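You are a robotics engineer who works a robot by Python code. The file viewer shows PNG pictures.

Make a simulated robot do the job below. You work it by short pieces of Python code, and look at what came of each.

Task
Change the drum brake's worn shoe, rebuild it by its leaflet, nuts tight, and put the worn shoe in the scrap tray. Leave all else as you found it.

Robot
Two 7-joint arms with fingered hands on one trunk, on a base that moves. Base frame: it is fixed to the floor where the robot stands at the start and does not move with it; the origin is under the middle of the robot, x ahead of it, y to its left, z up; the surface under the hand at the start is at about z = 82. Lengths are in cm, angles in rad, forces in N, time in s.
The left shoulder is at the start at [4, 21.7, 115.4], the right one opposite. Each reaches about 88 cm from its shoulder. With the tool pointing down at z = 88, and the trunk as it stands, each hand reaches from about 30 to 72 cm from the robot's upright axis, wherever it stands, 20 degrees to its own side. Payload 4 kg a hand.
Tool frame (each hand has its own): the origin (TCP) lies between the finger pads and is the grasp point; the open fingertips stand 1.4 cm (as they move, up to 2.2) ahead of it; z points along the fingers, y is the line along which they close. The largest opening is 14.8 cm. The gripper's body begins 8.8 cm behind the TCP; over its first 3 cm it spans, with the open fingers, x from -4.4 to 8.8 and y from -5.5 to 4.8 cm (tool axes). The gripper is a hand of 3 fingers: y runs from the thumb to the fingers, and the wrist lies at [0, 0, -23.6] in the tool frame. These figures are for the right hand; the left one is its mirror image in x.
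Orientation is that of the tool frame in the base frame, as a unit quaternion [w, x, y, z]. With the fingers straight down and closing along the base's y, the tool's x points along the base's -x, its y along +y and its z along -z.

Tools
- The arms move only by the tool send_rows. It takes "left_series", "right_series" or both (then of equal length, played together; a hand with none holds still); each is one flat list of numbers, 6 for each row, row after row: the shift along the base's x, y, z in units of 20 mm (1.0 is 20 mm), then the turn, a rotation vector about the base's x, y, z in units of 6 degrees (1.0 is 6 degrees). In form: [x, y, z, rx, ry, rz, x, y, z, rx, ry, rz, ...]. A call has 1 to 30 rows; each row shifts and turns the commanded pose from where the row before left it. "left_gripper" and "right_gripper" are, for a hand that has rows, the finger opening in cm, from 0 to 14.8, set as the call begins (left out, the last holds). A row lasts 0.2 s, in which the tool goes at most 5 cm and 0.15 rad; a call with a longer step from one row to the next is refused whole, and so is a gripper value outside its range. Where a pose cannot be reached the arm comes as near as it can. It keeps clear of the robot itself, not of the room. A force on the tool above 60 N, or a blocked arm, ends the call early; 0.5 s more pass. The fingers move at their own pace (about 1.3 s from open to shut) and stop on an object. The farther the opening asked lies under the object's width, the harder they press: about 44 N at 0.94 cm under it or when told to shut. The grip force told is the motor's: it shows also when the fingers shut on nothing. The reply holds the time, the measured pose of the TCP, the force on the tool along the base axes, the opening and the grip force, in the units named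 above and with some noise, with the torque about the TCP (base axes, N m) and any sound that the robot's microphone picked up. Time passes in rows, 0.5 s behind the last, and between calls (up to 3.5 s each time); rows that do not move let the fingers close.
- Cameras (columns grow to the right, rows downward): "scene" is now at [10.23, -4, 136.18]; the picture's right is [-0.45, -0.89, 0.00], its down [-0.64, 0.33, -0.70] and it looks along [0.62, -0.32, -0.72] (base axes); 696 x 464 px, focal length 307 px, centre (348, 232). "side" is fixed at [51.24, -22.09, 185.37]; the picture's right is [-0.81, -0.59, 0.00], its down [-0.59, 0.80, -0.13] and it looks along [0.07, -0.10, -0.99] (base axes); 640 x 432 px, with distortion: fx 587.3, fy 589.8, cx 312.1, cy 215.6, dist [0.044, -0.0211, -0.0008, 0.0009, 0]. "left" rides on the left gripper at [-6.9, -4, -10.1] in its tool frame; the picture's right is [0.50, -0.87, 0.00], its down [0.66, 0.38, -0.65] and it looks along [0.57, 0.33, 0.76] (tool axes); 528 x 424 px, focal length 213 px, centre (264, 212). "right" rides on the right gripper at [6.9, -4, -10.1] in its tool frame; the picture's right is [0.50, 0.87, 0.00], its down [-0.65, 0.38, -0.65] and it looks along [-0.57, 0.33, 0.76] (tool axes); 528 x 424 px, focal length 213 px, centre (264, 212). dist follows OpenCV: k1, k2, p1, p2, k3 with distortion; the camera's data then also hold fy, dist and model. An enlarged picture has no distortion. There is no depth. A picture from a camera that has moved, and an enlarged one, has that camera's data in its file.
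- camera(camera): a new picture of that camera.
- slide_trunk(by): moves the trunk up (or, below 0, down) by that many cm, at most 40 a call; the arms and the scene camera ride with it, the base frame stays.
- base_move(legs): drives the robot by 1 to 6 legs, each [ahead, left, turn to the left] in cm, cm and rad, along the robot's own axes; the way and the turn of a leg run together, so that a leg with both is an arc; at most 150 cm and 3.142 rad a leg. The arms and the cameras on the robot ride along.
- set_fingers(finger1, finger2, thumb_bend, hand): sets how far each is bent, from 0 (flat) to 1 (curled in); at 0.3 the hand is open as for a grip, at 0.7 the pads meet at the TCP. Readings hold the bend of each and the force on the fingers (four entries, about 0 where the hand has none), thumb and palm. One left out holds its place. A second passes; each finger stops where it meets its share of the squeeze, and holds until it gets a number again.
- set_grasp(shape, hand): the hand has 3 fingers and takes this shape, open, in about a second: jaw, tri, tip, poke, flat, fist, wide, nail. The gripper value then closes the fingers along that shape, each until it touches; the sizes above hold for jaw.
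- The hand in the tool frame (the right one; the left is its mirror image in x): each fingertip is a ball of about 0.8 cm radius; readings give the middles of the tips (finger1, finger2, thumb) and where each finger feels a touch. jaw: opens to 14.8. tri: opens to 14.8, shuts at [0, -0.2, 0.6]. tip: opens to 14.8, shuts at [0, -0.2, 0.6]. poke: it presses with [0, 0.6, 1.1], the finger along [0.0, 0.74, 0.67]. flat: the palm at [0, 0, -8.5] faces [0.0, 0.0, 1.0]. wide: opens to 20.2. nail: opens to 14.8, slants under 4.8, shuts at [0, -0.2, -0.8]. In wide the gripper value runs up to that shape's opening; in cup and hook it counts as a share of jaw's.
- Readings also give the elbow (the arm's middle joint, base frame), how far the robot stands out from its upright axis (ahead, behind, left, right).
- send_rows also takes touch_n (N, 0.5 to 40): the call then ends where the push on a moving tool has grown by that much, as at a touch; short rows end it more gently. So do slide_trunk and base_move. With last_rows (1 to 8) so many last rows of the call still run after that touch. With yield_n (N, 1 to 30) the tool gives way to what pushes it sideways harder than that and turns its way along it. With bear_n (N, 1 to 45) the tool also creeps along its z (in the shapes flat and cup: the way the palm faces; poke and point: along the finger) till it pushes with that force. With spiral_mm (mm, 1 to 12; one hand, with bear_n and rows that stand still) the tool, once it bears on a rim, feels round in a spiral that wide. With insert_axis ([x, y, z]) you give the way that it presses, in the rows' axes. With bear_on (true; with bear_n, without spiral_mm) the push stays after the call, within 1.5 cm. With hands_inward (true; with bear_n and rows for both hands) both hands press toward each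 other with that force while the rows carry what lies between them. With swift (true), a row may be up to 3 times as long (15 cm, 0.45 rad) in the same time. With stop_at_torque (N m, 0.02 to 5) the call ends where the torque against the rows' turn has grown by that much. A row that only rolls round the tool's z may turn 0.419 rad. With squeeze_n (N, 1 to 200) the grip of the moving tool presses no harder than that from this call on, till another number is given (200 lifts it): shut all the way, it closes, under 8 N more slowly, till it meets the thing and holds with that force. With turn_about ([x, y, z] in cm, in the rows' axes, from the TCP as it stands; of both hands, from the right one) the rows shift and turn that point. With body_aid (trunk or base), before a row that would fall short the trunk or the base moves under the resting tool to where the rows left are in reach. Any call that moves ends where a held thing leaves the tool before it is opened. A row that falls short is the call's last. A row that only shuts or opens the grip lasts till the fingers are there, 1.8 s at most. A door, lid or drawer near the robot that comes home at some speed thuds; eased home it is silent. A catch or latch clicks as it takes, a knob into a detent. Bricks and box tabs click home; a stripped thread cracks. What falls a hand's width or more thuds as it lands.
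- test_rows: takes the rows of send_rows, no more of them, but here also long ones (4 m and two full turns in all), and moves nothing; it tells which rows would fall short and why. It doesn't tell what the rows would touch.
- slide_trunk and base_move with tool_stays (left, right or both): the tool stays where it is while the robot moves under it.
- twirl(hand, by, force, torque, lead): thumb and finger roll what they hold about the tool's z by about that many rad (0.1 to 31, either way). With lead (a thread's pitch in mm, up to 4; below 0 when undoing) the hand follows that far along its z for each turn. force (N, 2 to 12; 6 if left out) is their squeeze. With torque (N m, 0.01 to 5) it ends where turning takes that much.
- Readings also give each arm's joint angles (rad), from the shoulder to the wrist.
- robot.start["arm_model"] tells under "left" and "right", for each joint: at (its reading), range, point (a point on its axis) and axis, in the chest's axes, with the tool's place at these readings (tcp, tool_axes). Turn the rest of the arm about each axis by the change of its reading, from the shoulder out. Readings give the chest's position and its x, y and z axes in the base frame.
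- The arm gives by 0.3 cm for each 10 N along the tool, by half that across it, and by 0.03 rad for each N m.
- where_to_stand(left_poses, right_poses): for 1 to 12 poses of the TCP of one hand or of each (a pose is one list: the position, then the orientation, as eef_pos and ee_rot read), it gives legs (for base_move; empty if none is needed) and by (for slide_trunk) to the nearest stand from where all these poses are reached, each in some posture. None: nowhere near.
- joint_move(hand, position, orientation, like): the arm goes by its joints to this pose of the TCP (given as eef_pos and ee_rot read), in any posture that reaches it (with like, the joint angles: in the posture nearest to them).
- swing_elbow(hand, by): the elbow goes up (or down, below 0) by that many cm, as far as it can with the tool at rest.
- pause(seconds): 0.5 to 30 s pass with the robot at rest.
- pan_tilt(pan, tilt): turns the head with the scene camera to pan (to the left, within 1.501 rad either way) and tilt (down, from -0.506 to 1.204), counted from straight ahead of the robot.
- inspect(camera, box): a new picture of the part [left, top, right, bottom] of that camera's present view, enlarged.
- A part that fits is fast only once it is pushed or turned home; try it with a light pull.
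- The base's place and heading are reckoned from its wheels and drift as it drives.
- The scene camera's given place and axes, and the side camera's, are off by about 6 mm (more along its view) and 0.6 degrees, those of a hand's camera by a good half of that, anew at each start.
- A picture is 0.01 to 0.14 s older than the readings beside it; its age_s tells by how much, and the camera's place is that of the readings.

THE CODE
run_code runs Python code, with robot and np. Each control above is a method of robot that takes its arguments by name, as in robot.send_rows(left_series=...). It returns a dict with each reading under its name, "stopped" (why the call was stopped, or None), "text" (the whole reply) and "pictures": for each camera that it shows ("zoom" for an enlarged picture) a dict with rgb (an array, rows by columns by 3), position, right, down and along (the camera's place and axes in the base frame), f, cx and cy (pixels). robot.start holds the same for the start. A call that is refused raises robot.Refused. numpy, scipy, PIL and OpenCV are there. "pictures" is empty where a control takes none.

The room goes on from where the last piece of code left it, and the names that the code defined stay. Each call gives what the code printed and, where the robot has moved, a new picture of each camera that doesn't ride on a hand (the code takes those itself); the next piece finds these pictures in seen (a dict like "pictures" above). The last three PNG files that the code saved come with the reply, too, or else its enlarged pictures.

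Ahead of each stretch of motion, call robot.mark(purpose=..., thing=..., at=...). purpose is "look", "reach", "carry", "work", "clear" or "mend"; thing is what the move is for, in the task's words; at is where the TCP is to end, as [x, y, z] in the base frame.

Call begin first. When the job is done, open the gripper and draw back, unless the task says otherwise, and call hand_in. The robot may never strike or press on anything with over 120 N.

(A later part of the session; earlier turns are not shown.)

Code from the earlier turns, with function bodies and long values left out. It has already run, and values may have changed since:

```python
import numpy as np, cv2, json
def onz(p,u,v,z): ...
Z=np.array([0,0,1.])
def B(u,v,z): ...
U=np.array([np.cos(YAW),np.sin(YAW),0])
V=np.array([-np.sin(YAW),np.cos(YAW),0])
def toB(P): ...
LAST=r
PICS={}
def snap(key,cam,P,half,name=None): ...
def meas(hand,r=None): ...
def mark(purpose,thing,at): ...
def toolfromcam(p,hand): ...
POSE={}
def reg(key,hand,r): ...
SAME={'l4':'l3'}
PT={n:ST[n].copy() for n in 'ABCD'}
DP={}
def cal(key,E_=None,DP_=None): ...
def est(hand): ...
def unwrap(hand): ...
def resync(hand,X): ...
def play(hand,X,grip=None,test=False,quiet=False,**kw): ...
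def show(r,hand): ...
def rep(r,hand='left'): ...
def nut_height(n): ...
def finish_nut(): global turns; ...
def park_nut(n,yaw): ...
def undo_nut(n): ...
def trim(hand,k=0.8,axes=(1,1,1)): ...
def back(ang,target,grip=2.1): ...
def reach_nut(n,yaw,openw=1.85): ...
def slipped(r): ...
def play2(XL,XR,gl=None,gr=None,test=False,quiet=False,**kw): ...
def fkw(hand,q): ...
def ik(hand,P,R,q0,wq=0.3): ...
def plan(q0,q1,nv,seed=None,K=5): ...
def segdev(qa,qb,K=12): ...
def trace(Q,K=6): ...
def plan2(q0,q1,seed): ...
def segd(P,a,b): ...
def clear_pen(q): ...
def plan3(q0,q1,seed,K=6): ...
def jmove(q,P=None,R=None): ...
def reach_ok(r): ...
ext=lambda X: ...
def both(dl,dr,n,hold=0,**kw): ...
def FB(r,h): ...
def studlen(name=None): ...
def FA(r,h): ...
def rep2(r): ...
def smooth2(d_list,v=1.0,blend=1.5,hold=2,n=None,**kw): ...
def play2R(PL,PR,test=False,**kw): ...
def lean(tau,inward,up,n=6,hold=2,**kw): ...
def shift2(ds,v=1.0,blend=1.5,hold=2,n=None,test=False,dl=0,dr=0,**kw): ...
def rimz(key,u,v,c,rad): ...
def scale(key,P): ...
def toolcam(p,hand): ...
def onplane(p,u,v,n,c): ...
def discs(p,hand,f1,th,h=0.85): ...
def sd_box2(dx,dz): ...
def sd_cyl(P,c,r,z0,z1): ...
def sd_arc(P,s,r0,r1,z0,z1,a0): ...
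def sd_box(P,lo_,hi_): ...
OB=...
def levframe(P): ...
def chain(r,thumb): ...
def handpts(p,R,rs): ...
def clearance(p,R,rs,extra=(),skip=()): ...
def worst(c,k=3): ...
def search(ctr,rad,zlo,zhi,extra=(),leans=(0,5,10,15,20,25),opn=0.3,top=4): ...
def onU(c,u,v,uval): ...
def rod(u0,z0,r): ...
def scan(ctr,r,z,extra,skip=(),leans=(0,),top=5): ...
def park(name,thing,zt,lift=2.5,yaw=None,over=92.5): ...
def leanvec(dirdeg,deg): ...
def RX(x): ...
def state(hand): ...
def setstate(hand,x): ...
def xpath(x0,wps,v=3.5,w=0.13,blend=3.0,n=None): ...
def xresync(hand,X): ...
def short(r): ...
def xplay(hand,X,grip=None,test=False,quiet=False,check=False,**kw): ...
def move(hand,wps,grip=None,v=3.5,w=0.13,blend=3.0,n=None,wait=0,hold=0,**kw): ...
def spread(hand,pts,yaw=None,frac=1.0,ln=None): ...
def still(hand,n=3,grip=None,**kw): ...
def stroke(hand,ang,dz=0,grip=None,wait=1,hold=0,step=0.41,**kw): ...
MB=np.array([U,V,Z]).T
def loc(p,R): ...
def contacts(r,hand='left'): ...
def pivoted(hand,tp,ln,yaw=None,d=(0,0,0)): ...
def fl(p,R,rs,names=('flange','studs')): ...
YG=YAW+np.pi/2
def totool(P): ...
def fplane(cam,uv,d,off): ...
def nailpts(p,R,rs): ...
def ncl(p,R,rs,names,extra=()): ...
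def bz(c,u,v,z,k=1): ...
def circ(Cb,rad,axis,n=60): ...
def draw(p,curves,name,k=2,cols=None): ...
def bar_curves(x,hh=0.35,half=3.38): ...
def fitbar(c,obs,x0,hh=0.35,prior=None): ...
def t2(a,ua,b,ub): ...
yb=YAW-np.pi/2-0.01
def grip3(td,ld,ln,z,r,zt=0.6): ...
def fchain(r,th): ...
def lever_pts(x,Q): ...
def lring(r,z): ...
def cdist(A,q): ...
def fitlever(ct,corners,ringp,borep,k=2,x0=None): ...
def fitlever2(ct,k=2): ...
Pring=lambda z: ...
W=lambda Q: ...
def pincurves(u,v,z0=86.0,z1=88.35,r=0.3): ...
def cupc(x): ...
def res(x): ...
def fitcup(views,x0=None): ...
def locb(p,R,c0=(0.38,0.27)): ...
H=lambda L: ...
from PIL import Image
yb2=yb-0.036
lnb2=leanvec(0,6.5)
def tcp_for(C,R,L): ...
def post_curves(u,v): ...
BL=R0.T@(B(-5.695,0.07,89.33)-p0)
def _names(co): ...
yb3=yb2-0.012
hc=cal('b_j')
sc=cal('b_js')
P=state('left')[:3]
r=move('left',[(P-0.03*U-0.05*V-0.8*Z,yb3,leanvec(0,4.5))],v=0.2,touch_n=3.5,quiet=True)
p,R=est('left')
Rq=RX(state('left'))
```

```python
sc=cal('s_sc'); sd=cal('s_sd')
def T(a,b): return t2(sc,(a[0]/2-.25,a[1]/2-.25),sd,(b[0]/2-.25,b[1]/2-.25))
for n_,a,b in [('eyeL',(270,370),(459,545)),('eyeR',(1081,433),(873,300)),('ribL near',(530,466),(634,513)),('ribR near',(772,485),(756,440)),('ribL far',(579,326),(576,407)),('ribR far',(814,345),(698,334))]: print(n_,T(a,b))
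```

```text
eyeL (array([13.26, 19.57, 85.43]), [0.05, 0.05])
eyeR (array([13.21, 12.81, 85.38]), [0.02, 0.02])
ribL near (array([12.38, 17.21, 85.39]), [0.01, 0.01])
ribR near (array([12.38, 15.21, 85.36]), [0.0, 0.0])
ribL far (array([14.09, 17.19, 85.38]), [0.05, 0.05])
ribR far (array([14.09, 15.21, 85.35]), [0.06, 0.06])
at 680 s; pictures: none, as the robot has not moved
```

```python
OB['posts']=lambda P:np.min([sd_cyl(P,q,0.25,86,88) for q in ((-5.78,3.63),(-5.78,-3.17),(5.75,3.6),(5.75,-3.15))],axis=0)
lns=leanvec(180,3); ys=YG-0.007
Rs_=RX(np.r_[0,0,0,ys,lns])
SL=np.array([0,-0.95,-0.72])     # where the rod's middle is to lie in the tool frame
Ps=B(13.235,16.2,84.85)-Rs_@SL; print(toB(Ps))
for zr in (91,90,89,88.4,87.8,87.3,87.0,86.7):
    for du in ((0,0.5) if zr>88.5 else (0,)):
        print(zr,du,ncl(B(6.13+du,0.4,zr)-Rs_@SL,Rs_,[1.2,1.2,2.0],['flange','studs','wcyl','posts'])[0])
P=state('left')[:3]; ln_=state('left')[4:]
mark('clear','blue spring',B(-5.5,0.4,92.6))
r=move('left',[(P+0.9*Z,yb3,ln_),(P-0.5*U+2.2*Z,yb3,ln_),(B(-5.5,0.8,92.8),yb3,ln_)],grip=2.3,v=[0.6,1.0,2.2],blend=0.6,wait=3,touch_n=8,quiet=True)
contacts(r)
if not r['stopped']:
    mark('reach','strut',Ps)
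    r=move('left',[(B(-2,8,94),yb3+1.0,leanvec(0,2)),(Ps+6*Z,ys-0.45,lns),(Ps+1.9*Z,ys,lns)],grip=3.0,v=[3,3,1.2],w=0.135,blend=3,quiet=True)
    contacts(r); print(toB(est('left')[0]))
    snap('s_a','left',B(13.2,16.2,85.2),125); reg('s_a','left',r)
    snap('s_b','scene',B(0.4,0.3,87),58); snap('s_c','side',B(0.4,0.3,87),80)
    Image.fromarray(PICS['s_a']['rgb']).resize((1056,848)).save('a.png')
    Image.fromarray(PICS['s_b']['rgb']).resize((1392,928),Image.LANCZOS).save('b.png')
    Image.fromarray(PICS['s_c']['rgb']).resize((1280,864),Image.LANCZOS).save('c.png')
```

```text
[12.324 16.207 84.081]
91 0 [('flange', [0.56, 0.48, 2.63]), ('studs', [0.57, 0.28, 4.02]), ('wcyl', [5.08, 5.09, 4.17]), ('posts', [3.38, 3.4, 3.88])]
91 0.5 [('flange', [0.9, 0.8, 3.1]), ('studs', [1.0, 0.7, 4.5]), ('wcyl', [4.83, 4.84, 4.11]), ('posts', [3.22, 3.24, 4.01])]
90 0 [('flange', [-0.02, -0.21, 2.45]), ('studs', [0.57, 0.28, 4.02]), ('wcyl', [4.25, 4.26, 3.18]), ('posts', [2.62, 2.64, 3.23])]
90 0.5 [('flange', [0.42, 0.2, 2.95]), ('studs', [1.0, 0.7, 4.5]), ('wcyl', [3.97, 3.97, 3.11]), ('posts', [2.4, 2.43, 3.37])]
89 0 [('flange', [-0.08, -0.35, 2.46]), ('studs', [0.58, 0.28, 4.07]), ('wcyl', [3.49, 3.5, 2.21]), ('posts', [1.97, 2.01, 2.74])]
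89 0.5 [('flange', [0.35, 0.07, 2.96]), ('studs', [1.0, 0.7, 4.54]), ('wcyl', [3.16, 3.17, 2.12]), ('posts', [1.68, 1.71, 2.91])]
88.4 0 [('flange', [0.06, -0.25, 2.56]), ('studs', [0.74, 0.34, 4.18]), ('wcyl', [3.07, 3.08, 1.63]), ('posts', [1.68, 1.72, 2.56])]
87.8 0 [('flange', [0.23, -0.19, 2.77]), ('studs', [0.9, 0.48, 4.37]), ('wcyl', [2.7, 2.71, 1.06]), ('posts', [1.51, 1.55, 2.48])]
87.3 0 [('flange', [0.34, -0.08, 3.0]), ('studs', [1.08, 0.63, 4.57]), ('wcyl', [2.43, 2.44, 0.6]), ('posts', [1.46, 1.51, 2.48])]
87.0 0 [('flange', [0.43, -0.01, 3.16]), ('studs', [1.19, 0.73, 4.71]), ('wcyl', [2.29, 2.31, 0.33]), ('posts', [1.46, 1.51, 2.48])]
86.7 0 [('flange', [0.51, 0.09, 3.34]), ('studs', [1.17, 0.69, 4.86]), ('wcyl', [2.17, 2.19, 0.05]), ('posts', [1.46, 1.51, 2.48])]
t 684.8 tcp [-5.391  0.589 92.94 ] mF [0.4, -0.5, 1.6] ff [0.1, 0.1, 0.0, 0.0, 0.0, 0.0] bend [0.69, 0.69, 0.58] w 2.18 
   tip [-4.445 -1.176 93.602] 
   tip [-4.245  2.209 93.621] 
   tip [-7.124  0.682 93.926] 
t 690.6 tcp [12.414 16.279 86.07 ] mF [-0.2, 0.7, 1.0] ff [0.0, 0.0, 0.1, 0.1, 0.1, 0.1] bend [0.67, 0.67, 0.55] w 2.83 
   tip [11.167 18.362 86.867] 
   tip [11.257 14.243 86.86 ] 
   tip [14.711 16.268 86.971] 
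[12.514 16.244 86.149]
at 691 s; pictures: scene, side, a.png, b.png, c.png
```

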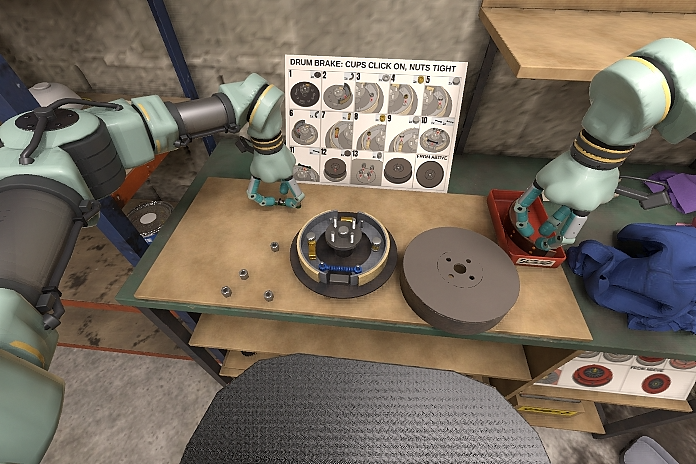

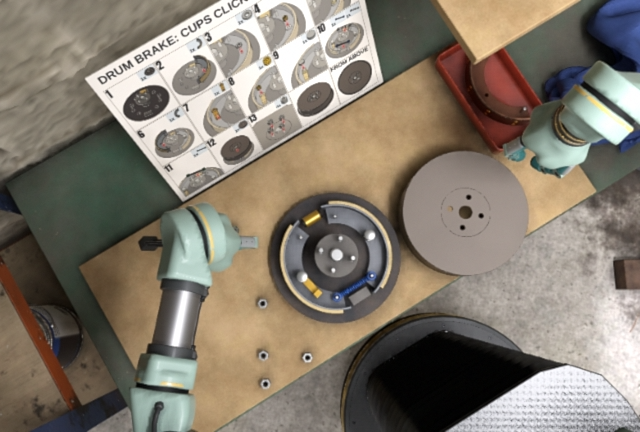

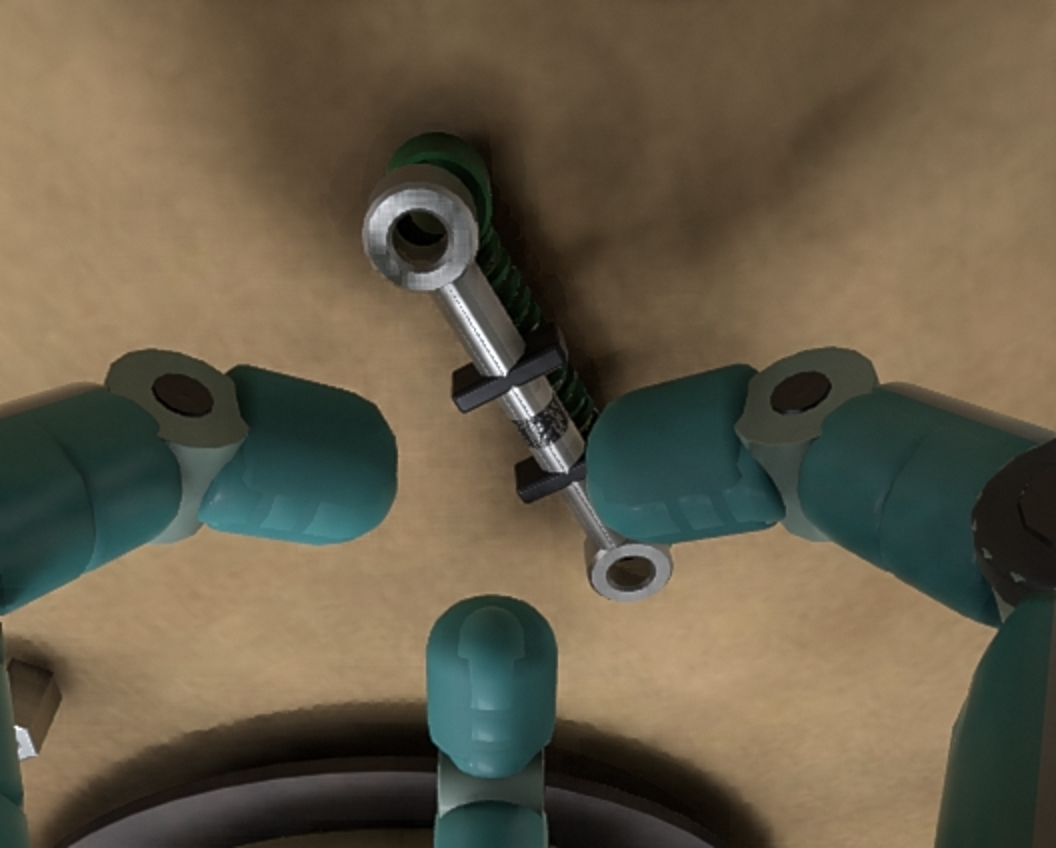

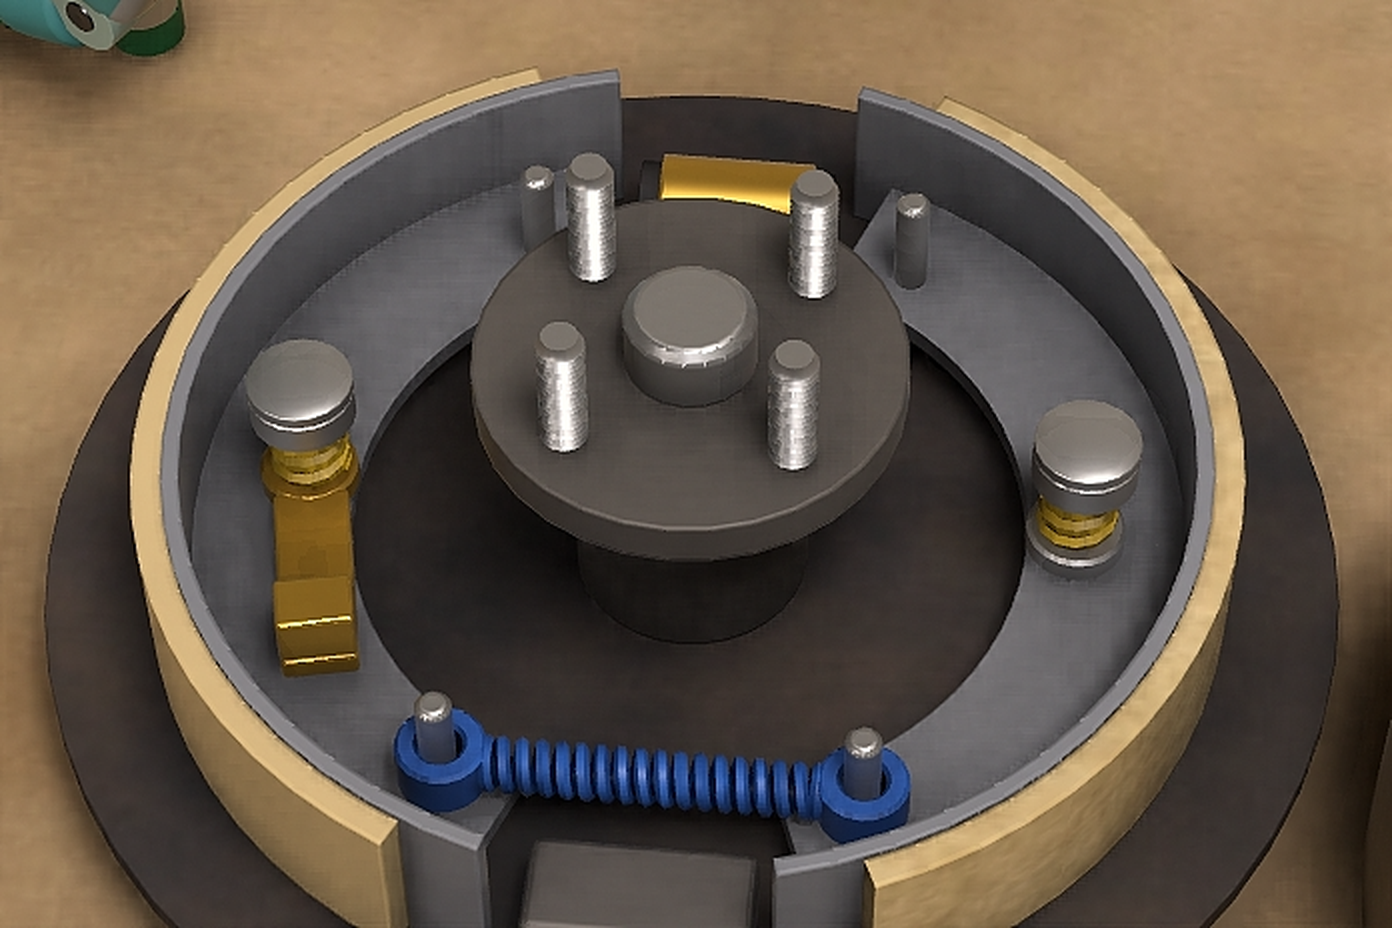

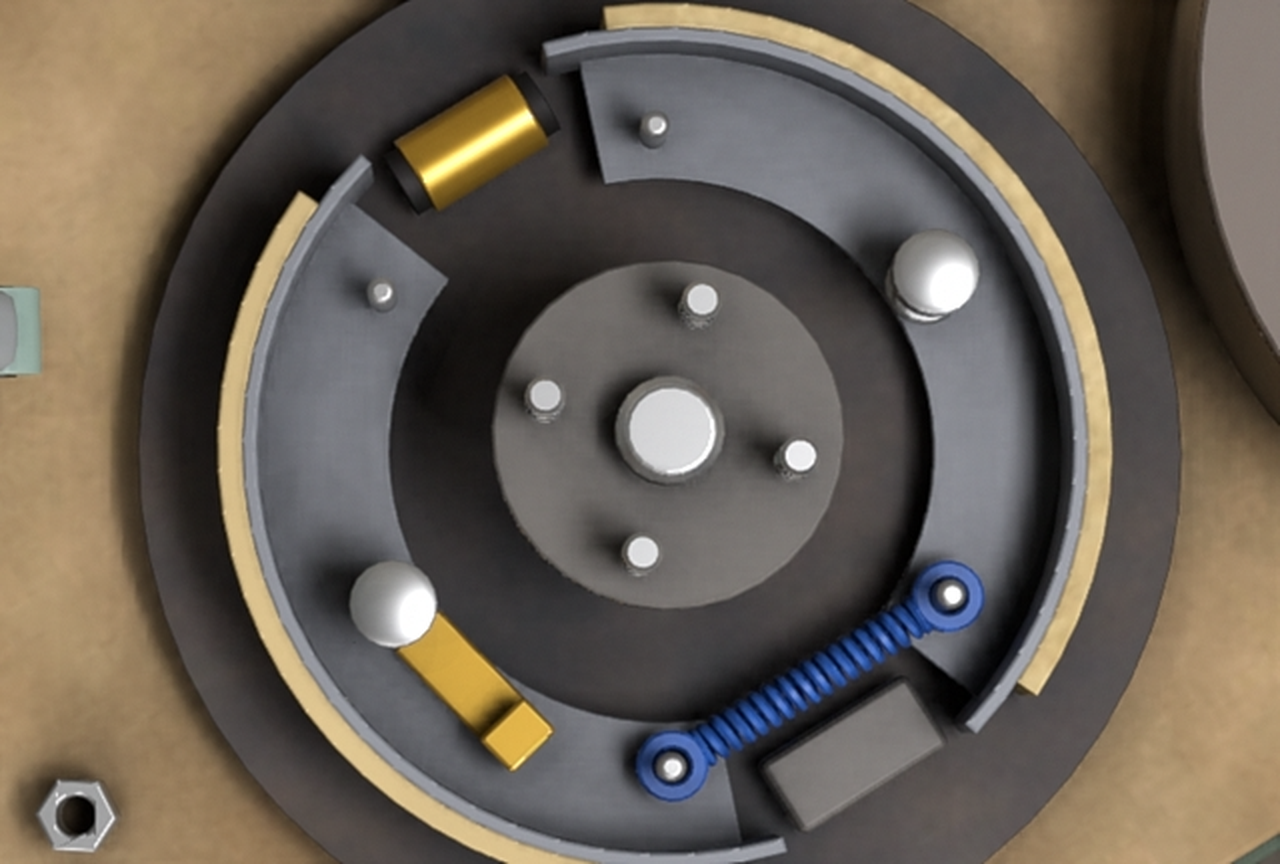

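```python
sc=cal('s_b'); sd=cal('s_c')
NP={}
for n_,a,b in [('FL',(537,175),(381,292)),('FR',(912,203),(655,125)),('NL',(432,702),(672,767)),('NR',(863,739),(951,594)),('sFL',(589,164),(544,394)),('sFR',(814,183),(701,299)),('sNL',(559,335),(641,552)),('sNR',(795,353),(799,455)),('hub',(690,307),(671,431))]:
    NP[n_]=T(a,b)[0]; print(n_,T(a,b))
print({k:np.round(toB(PT[k]),2) for k in 'ABCD'} if np.linalg.norm(PT['A'][:2])>20 else {k:PT[k] for k in 'ABCD'})
hc=cal('s_a')
for z_ in (85.0,85.2,85.4):
    a,b=bz(hc,420,233,z_,2),bz(hc,631,570,z_,2); print(z_,a,b,round(np.linalg.norm(a-b),2),(a+b)/2)
print(np.mean([NP[k] for k in ('sFL','sFR','sNL','sNR')],0))
```

```text
FL (array([ 5.04,  2.13, 90.82]), [1.68, 1.68])
FR (array([ 6.29, -2.56, 87.38]), [0.48, 0.48])
NL (array([ 1.  ,  0.7 , 87.02]), [5.97, 5.97])
NR (array([ 2.6 , -5.23, 82.23]), [4.1, 4.1])
sFL (array([ 5.27,  1.44, 90.85]), [1.52, 1.52])
sFR (array([ 5.97, -1.42, 88.81]), [0.29, 0.29])
sNL (array([ 4.08,  0.9 , 89.34]), [2.88, 2.88])
sNR (array([ 4.88, -2.2 , 87.07]), [1.67, 1.67])
hub (array([ 4.75, -0.53, 88.38]), [1.85, 1.85])
{'A': array([ 2.23, -1.67, 92.41]), 'B': array([ 2.23,  2.  , 92.4 ]), 'C': array([-1.46, -1.68, 92.4 ]), 'D': array([-1.44,  1.99, 92.41])}
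85.0 [13.45 19.73 85.  ] [13.39 12.83 85.  ] 6.9 [13.42 16.28 85.  ]
85.2 [13.5  19.79 85.2 ] [13.44 13.02 85.2 ] 6.77 [13.47  16.405 85.2  ]
85.4 [13.55 19.86 85.4 ] [13.49 13.2  85.4 ] 6.66 [13.52 16.53 85.4 ]
[ 5.05  -0.32  89.017]
at 691 s; pictures: none, as the robot has not moved
```

```python
print([k for k in ['s_a','s_b','s_c','s_sc','s_sd'] if k in POSE], list(DP.keys()), SAME)
for k in ('s_b','s_c'): POSE.pop(k,None)
def T(a,b): return t2(sc,(a[0]/2-.25,a[1]/2-.25),sd,(b[0]/2-.25,b[1]*435/864-.25))
sc=cal('s_b'); sd=cal('s_c')
for n_,a,b in [('FL',(537,175),(381,292)),('FR',(912,203),(655,125)),('NL',(432,702),(672,767)),('NR',(863,739),(951,594)),('sFL',(589,164),(544,394)),('sFR',(814,183),(701,299)),('sNL',(559,335),(641,552)),('sNR',(795,353),(799,455)),('hub',(690,307),(671,431))]:
    NP[n_]=T(a,b)[0]; print(n_,T(a,b))
print(np.mean([NP[k] for k in ('sFL','sFR','sNL','sNR')],0))
PICS['z1']=PICS['s_a']; POSE['z1']=POSE['s_a']; hc=cal('z1')
for z_ in (85.0,85.2,85.4):
    a,b=bz(hc,420,233,z_,2),bz(hc,631,570,z_,2); print(z_,a,b,round(np.linalg.norm(a-b),2),(a+b)/2)
print(toB(POSE['z1'][1]), toB(meas('left')[0]), toB(toolfromcam(PICS['z1'],'left')[0]))
```

```text
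['s_a', 's_c'] ['l1', 'l2', 'l3', 'l10', 'l5', 'l6', 'l7', 'l8', 'l9', 'l14', 'l15', 'l17', 'l18', 'r1', 'r2', 'l21', 'l22'] {'l4': 'l3'}
FL (array([ 6.11,  3.76, 88.06]), [0.0, 0.0])
FR (array([ 6.13, -2.94, 88.02]), [0.01, 0.01])
NL (array([-5.42,  3.79, 88.05]), [0.01, 0.01])
NR (array([-5.4 , -3.  , 87.98]), [0.0, 0.0])
sFL (array([ 2.3 ,  2.17, 92.42]), [0.0, 0.0])
sFR (array([ 2.3 , -1.49, 92.37]), [0.0, 0.0])
sNL (array([-1.37,  2.17, 92.38]), [0.01, 0.01])
sNR (array([-1.36, -1.51, 92.37]), [0.02, 0.02])
hub (array([ 0.4 ,  0.34, 91.28]), [0.01, 0.01])
[ 0.467  0.335 92.385]
85.0 [13.45 19.73 85.  ] [13.39 12.83 85.  ] 6.9 [13.42 16.28 85.  ]
85.2 [13.5  19.79 85.2 ] [13.44 13.02 85.2 ] 6.77 [13.47  16.405 85.2  ]
85.4 [13.55 19.86 85.4 ] [13.49 13.2  85.4 ] 6.66 [13.52 16.53 85.4 ]
[12.514 16.244 86.149] [12.414 16.279 86.07 ] [12.614 16.209 86.228]
at 691 s; pictures: none, as the robot has not moved
```

```python
BC=np.array([0.45,0.335,0])
def loc(p,R): return toB(p)-BC,MB.T@R
OB['posts']=lambda P:np.min([sd_cyl(P,NP[k][:2]-BC[:2],0.25,86,88) for k in ('FL','FR','NL','NR')],axis=0)
OB['wcyl']=lambda P:sd_box2(np.hypot(P[:,0]-7.72,P[:,2]-85.7)-0.81,np.abs(P[:,1])-1.85)
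for lean_ in (3,7,11,15):
    Rq=RX(np.r_[0,0,0,YG,leanvec(180,lean_)])
    for rr,yy in (([1.4,1.4,1.8],-0.75),([1.15,1.15,2.0],-0.92),([0.85,0.85,2.1],-1.1)):
        L_=np.array([0,yy,-0.72]); out=[]
        for zr in (88.8,88.4,87.8,87.3,87.0):
            o=ncl(B(6.12,0.41,zr)-Rq@L_,Rq,rr,['flange','wcyl'])[0]; out.append((min(o[0][1]),min(o[1][1])))
        print(lean_,rr,out)
```

```text
3 [1.4, 1.4, 1.8] [(-0.14, 1.97), (-0.02, 1.59), (0.11, 1.02), (0.21, 0.57), (0.31, 0.29)]
3 [1.15, 1.15, 2.0] [(-0.29, 1.96), (-0.17, 1.58), (-0.09, 1.01), (0.02, 0.56), (0.11, 0.28)]
3 [0.85, 0.85, 2.1] [(-0.46, 1.98), (-0.37, 1.6), (-0.3, 1.04), (-0.2, 0.59), (-0.12, 0.31)]
7 [1.4, 1.4, 1.8] [(-0.13, 2.04), (-0.02, 1.66), (0.09, 1.09), (0.21, 0.64), (0.28, 0.37)]
7 [1.15, 1.15, 2.0] [(-0.29, 2.04), (-0.21, 1.65), (-0.1, 1.09), (0.02, 0.63), (0.09, 0.36)]
7 [0.85, 0.85, 2.1] [(-0.46, 2.05), (-0.41, 1.67), (-0.3, 1.11), (-0.21, 0.66), (-0.12, 0.4)]
11 [1.4, 1.4, 1.8] [(-0.09, 2.11), (-0.02, 1.73), (0.08, 1.17), (0.2, 0.71), (0.3, 0.44)]
11 [1.15, 1.15, 2.0] [(-0.25, 2.11), (-0.2, 1.73), (-0.12, 1.16), (0.0, 0.7), (0.09, 0.43)]
11 [0.85, 0.85, 2.1] [(-0.46, 2.12), (-0.42, 1.74), (-0.34, 1.18), (-0.21, 0.72), (-0.14, 0.46)]
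15 [1.4, 1.4, 1.8] [(-0.08, 2.19), (-0.04, 1.8), (0.09, 1.24), (0.23, 0.78), (0.3, 0.51)]
15 [1.15, 1.15, 2.0] [(-0.27, 2.19), (-0.23, 1.8), (-0.1, 1.24), (0.02, 0.78), (0.11, 0.51)]
15 [0.85, 0.85, 2.1] [(-0.48, 2.19), (-0.45, 1.81), (-0.34, 1.24), (-0.21, 0.79), (-0.11, 0.53)]
at 691 s; pictures: none, as the robot has not moved
```

```python
SL=np.array([0,-0.65,-0.72])
p,_=est('left'); P=state('left')[:3]+0.28*U+0.12*V-1.98*Z
mark('reach','strut',P)
r=move('left',[(P+0.7*Z,ys,lns),(P,ys,lns)],v=[0.7,0.4],blend=0.4,touch_n=3,quiet=True)
contacts(r); print(toB(est('left')[0]))
snap('z2','left',B(13.2,16.2,85.2),110); reg('z2','left',r)
snap('z2s','scene',B(13,16.3,85),26)
Image.fromarray(PICS['z2']['rgb']).resize((1056,848)).save('a.png')
Image.fromarray(PICS['z2s']['rgb']).save('b.png')
```

```text
t 692.1 tcp [12.824 16.306 84.3  ] mF [0.8, -0.5, 0.4] ff [0.0, 0.1, 0.0, 0.0, 0.0, 0.0] bend [0.67, 0.67, 0.55] w 2.83 
   tip [11.576 18.388 85.099] 
   tip [11.666 14.268 85.085] 
   tip [15.12  16.293 85.204] 
[12.779 16.245 84.286]
at 692 s; pictures: scene, side, a.png, b.png
```

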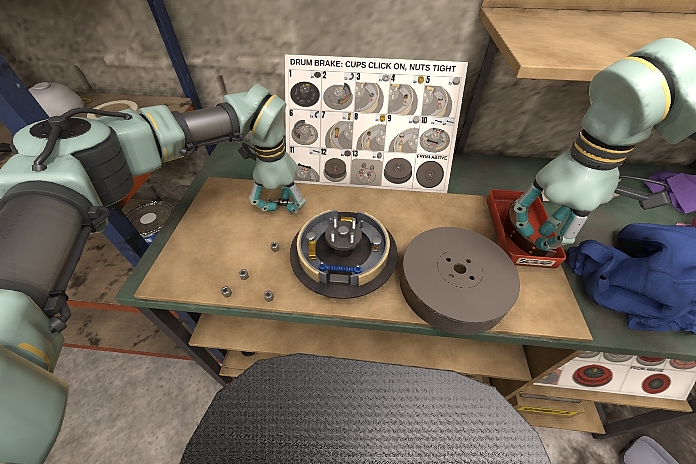

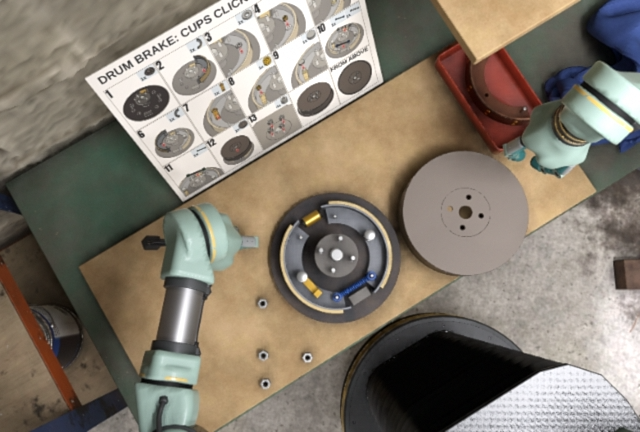

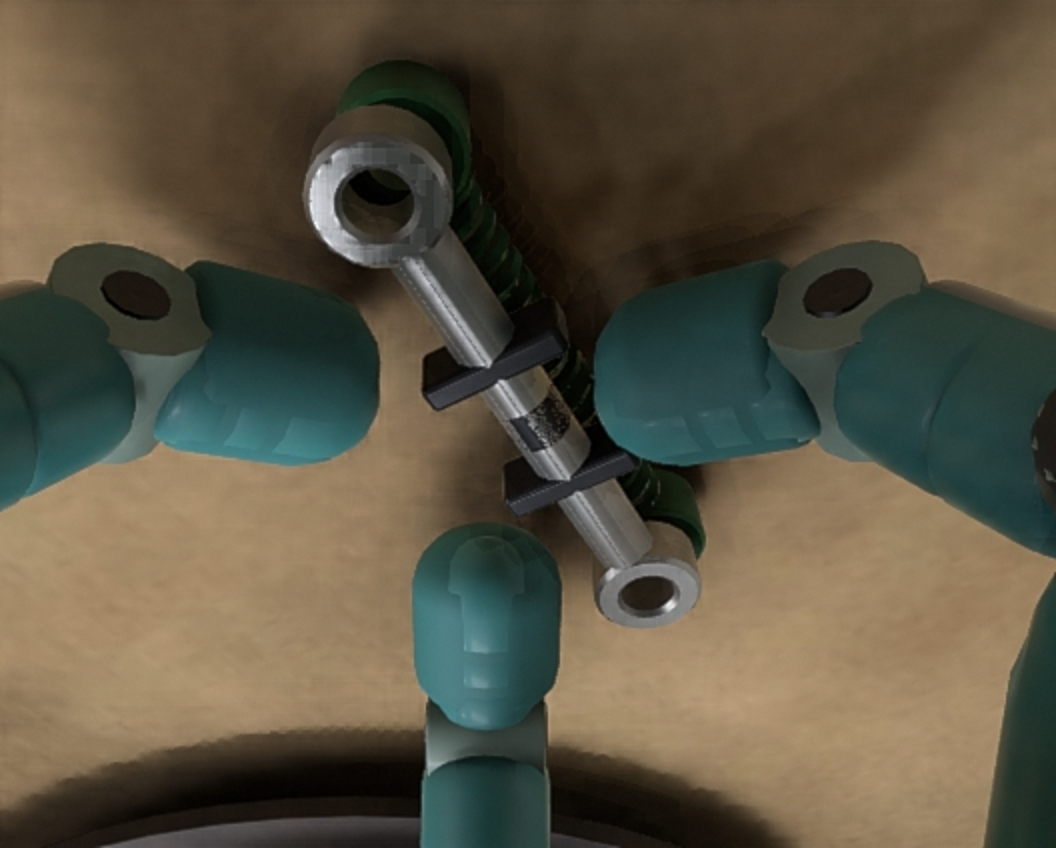

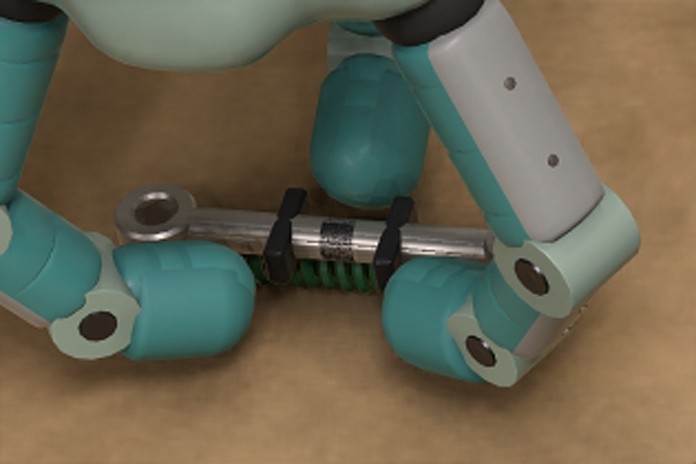

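```python
hc=cal('z2'); _,p,R=POSE['z2']
def bar_in_tool(key,aL,aR,k=2,hh=0.35):
    hc=cal(key); _,p,R=POSE[key]
    from scipy.optimize import brentq
    f=lambda z:np.linalg.norm(onz(hc,aL[0]/k-.25,aL[1]/k-.25,z)-onz(hc,aR[0]/k-.25,aR[1]/k-.25,z))-6.76
    z=brentq(f,p[2]-4,p[2]+4); a,b=[onz(hc,q[0]/k-.25,q[1]/k-.25,z) for q in (aL,aR)]
    print('eyes',np.round(toB(a),2),np.round(toB(b),2),'middle in tool',np.round(R.T@((a+b)/2-hh*Z-p),2)); return R.T@((a+b)/2-hh*Z-p)
bar_in_tool('z2',(377,203),(648,593))
sc=cal('z2s'); print(t2(sc,(154,209),hc,(377/2,203/2)), t2(sc,(277,252),hc,(433/2,398/2)), t2(sc,(298,190),hc,(562/2,338/2)))
tips=[p+R@np.array(t) for t in LAST['left_fingertips']]
draw(hc,[circ(toB(t),0.8,toB(hc['position'])-toB(t)) for t in tips],'a.png')
draw(sc,[circ(toB(t),0.8,toB(sc['position'])-toB(t)) for t in tips],'b.png')
```

```text
eyes [13.45 19.72 85.13] [13.43 12.96 85.13] middle in tool [-0.09 -0.68 -0.47]
(array([13.48, 19.74, 85.21]), [0.0, 0.0]) (array([12.66, 17.3 , 85.12]), [0.02, 0.02]) (array([14.32, 17.31, 85.12]), [0.0, 0.0])
at 692 s; pictures: a.png, b.png
```

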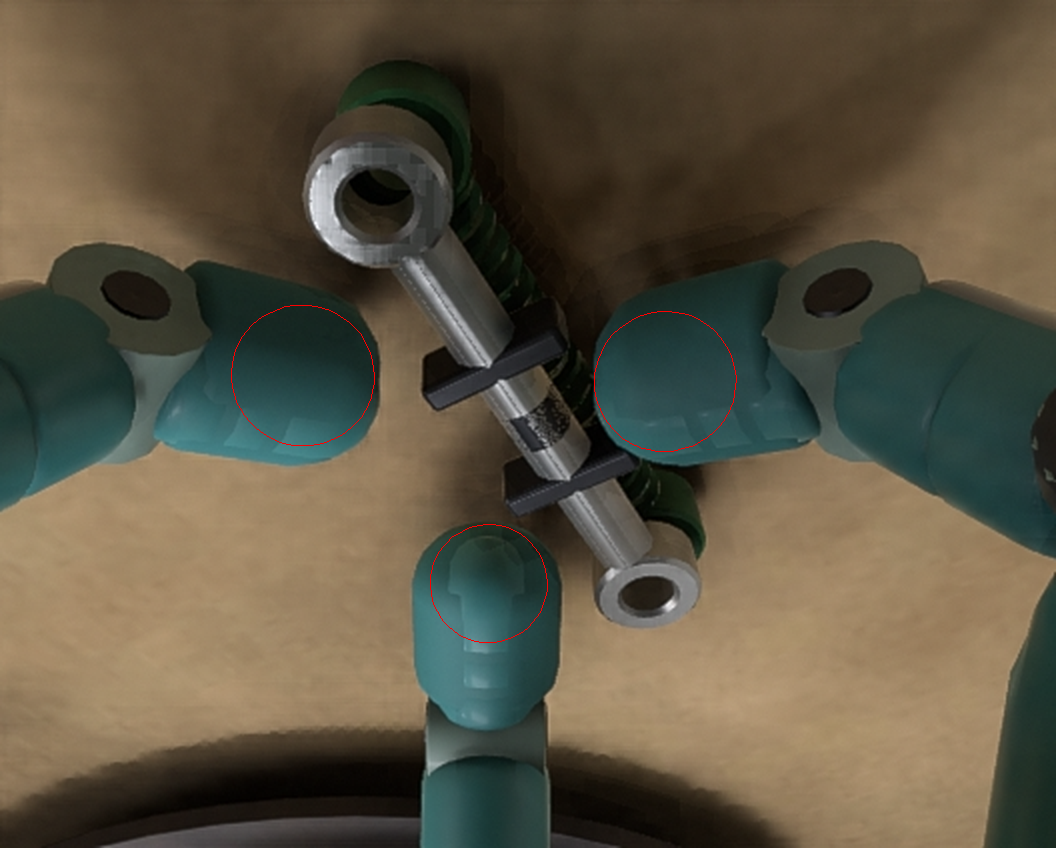

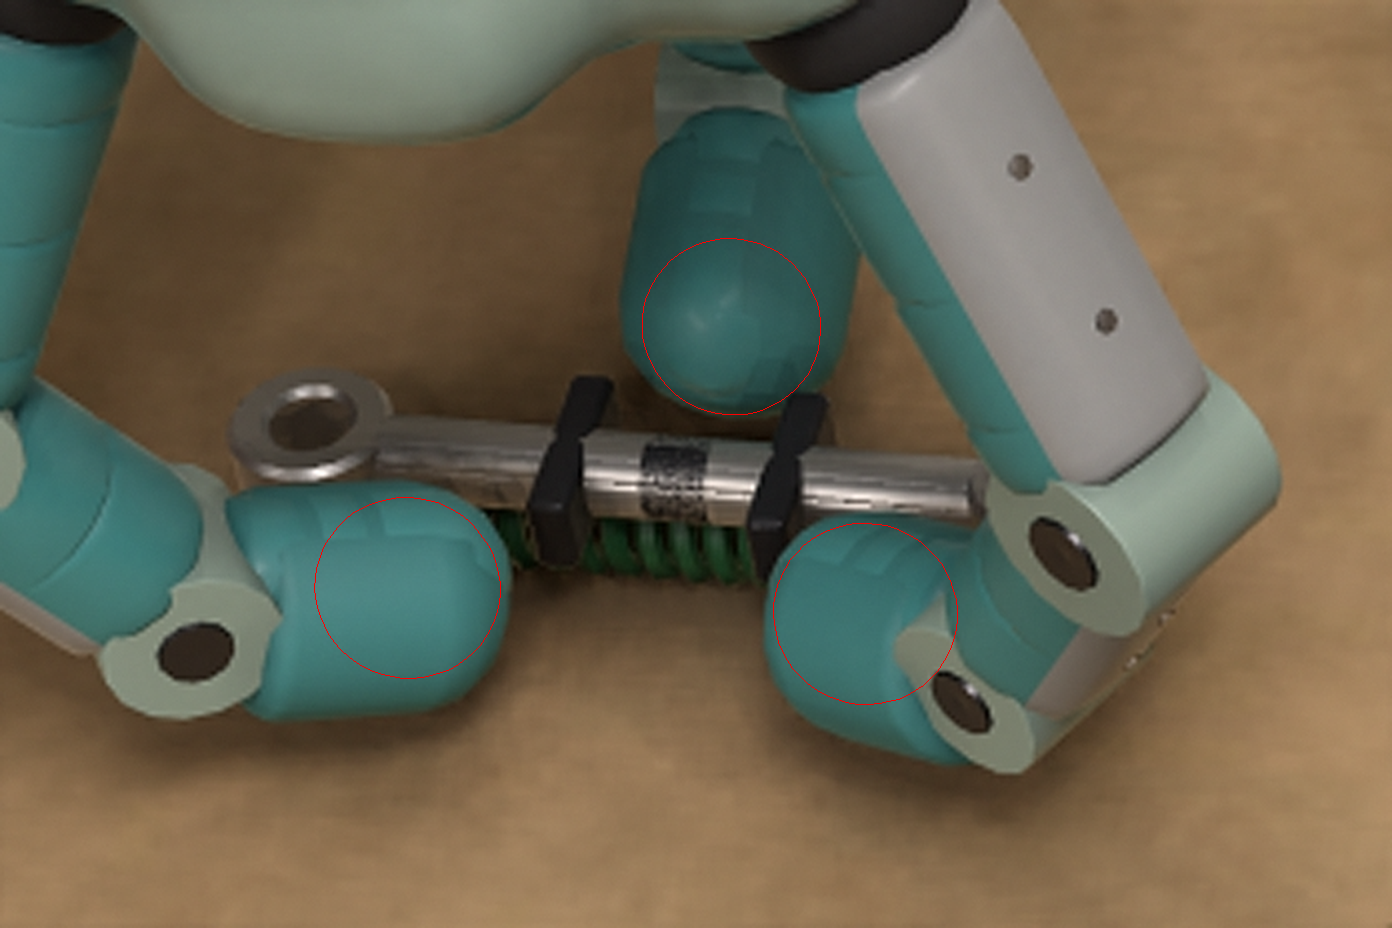

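```python
P=state('left')[:3]+0.07*V+0.02*U-0.24*Z
r=move('left',[(P,ys,lns)],v=0.3,touch_n=3,quiet=True); print(toB(est('left')[0]),r['stopped'])
r=still('left',5,grip=1.5,squeeze_n=7,quiet=True)
contacts(r); print(toB(est('left')[0]), r['left_fingertips'], r['left_gripper_force'])
snap('z3','left',B(13.2,16.2,85.2),110); reg('z3','left',r)
snap('z3s','scene',B(13,16.3,85),26)
Image.fromarray(PICS['z3']['rgb']).resize((1056,848)).save('a.png')
Image.fromarray(PICS['z3s']['rgb']).save('b.png')
```

```text
[12.767 16.274 84.068] None
t 694.8 tcp [12.793 16.196 84.05 ] mF [-0.18, -0.11, 0.53] ff [0.8, 2.2, 0.0, 0.0, 2.5, 0.0] bend [0.72, 0.72, 0.59] w 1.59 
   tip [12.058 17.472 84.93 ] touch [12.761 17.507 84.859] dir [ 0.703  0.035 -0.072] below 6
   tip [11.919 14.911 84.856] touch [12.448 15.124 84.867] dir [0.528 0.214 0.011] below -1
   tip [14.388 16.218 84.965] touch [13.932 16.185 84.857] dir [-0.456 -0.033 -0.109] below 13
[12.757 16.27  84.101] [[-1.28, 0.69, -0.91], [1.28, 0.85, -0.84], [-0.01, -1.63, -0.85]] 2.2
at 695 s; pictures: scene, side, a.png, b.png
```

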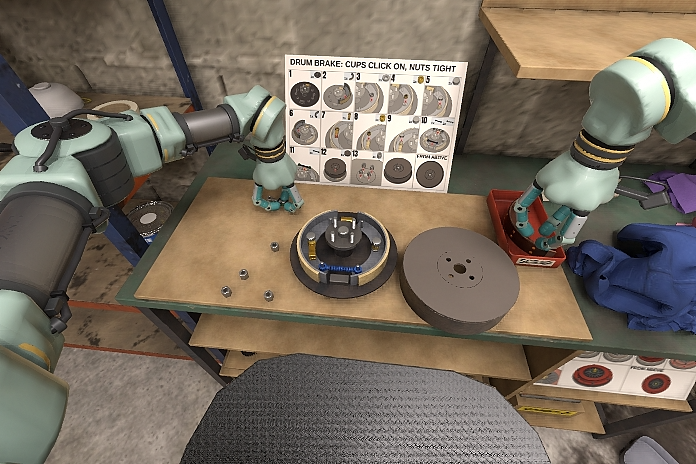

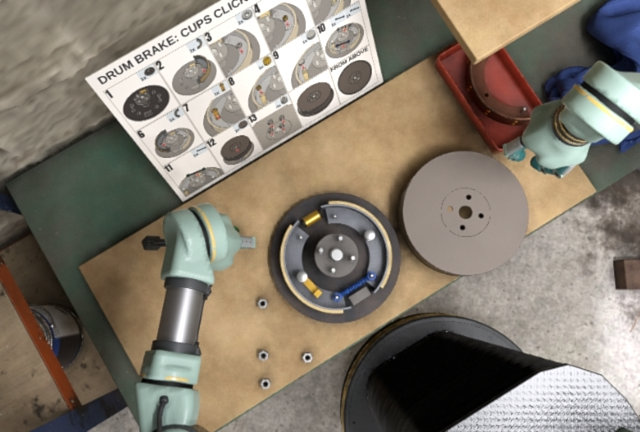

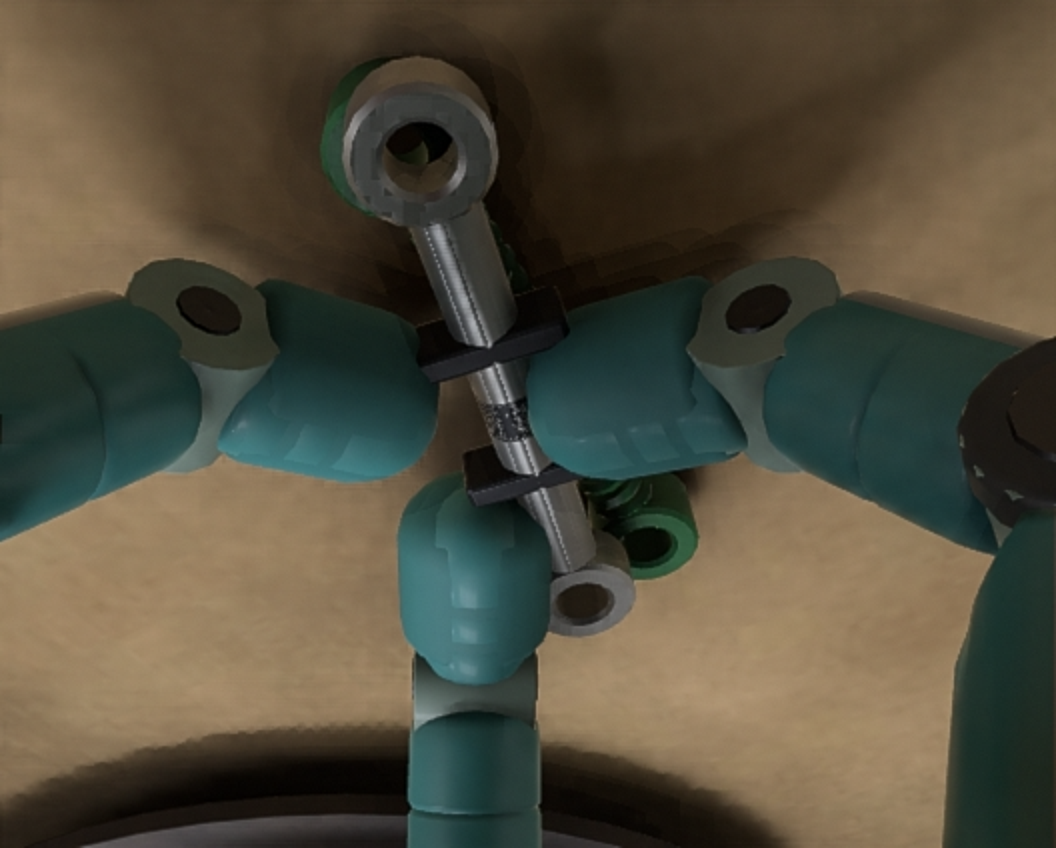

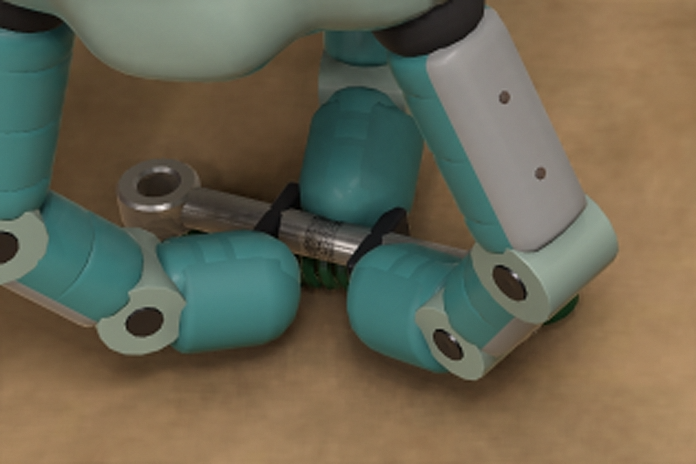

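```python
hc=cal('z3'); sc=cal('z3s'); _,p,R=POSE['z3']
print('eyeL',t2(sc,(156,180),hc,(422/2,158/2)))
print('ribL far',t2(sc,(293,184),hc,(567/2,327/2)),'knurl',t2(sc,(322,228),hc,(503/2,424/2)))
bar_in_tool('z3',(422,158),(583,600))
obs={0:np.array([(343,158),(420,90),(495,150),(420,226),(365,205),(470,108),(368,108),(475,203)])/2-.25,
     1:np.array([(388,158),(421,123),(458,157),(422,193)])/2-.25,
     3:np.array([(635,597),(585,568),(580,636),(620,575),(615,625)])/2-.25,
     4:np.array([(556,602),(584,581),(611,600),(583,620)])/2-.25}
xs,e=fitbar(hc,obs,np.array([13.4,16.3,84.8,0,-0.17,0]),prior=np.array([0.1,0.1,0.1,1,1,1])); print(np.round(xs[:3],2),np.round(np.degrees(xs[3:]),1),e)
draw(hc,bar_curves(xs),'a.png'); draw(sc,bar_curves(xs),'b.png')
print('in tool',R.T@(B(*xs[:3])-p))
```

```text
eyeL (array([14.16, 19.88, 85.29]), [0.01, 0.01])
ribL far (array([14.45, 17.4 , 85.17]), [0.04, 0.04]) knurl (array([13.24, 16.58, 85.25]), [0.0, 0.0])
eyes [14.13 19.84 85.18] [12.66 13.24 85.18] middle in tool [-0.26 -0.67 -0.7 ]
[13.32 16.42 84.68] [  0.5 -12.3  -1.3] 0.879334457157174
in tool [-0.15  -0.591 -0.557]
at 695 s; pictures: a.png, b.png
```

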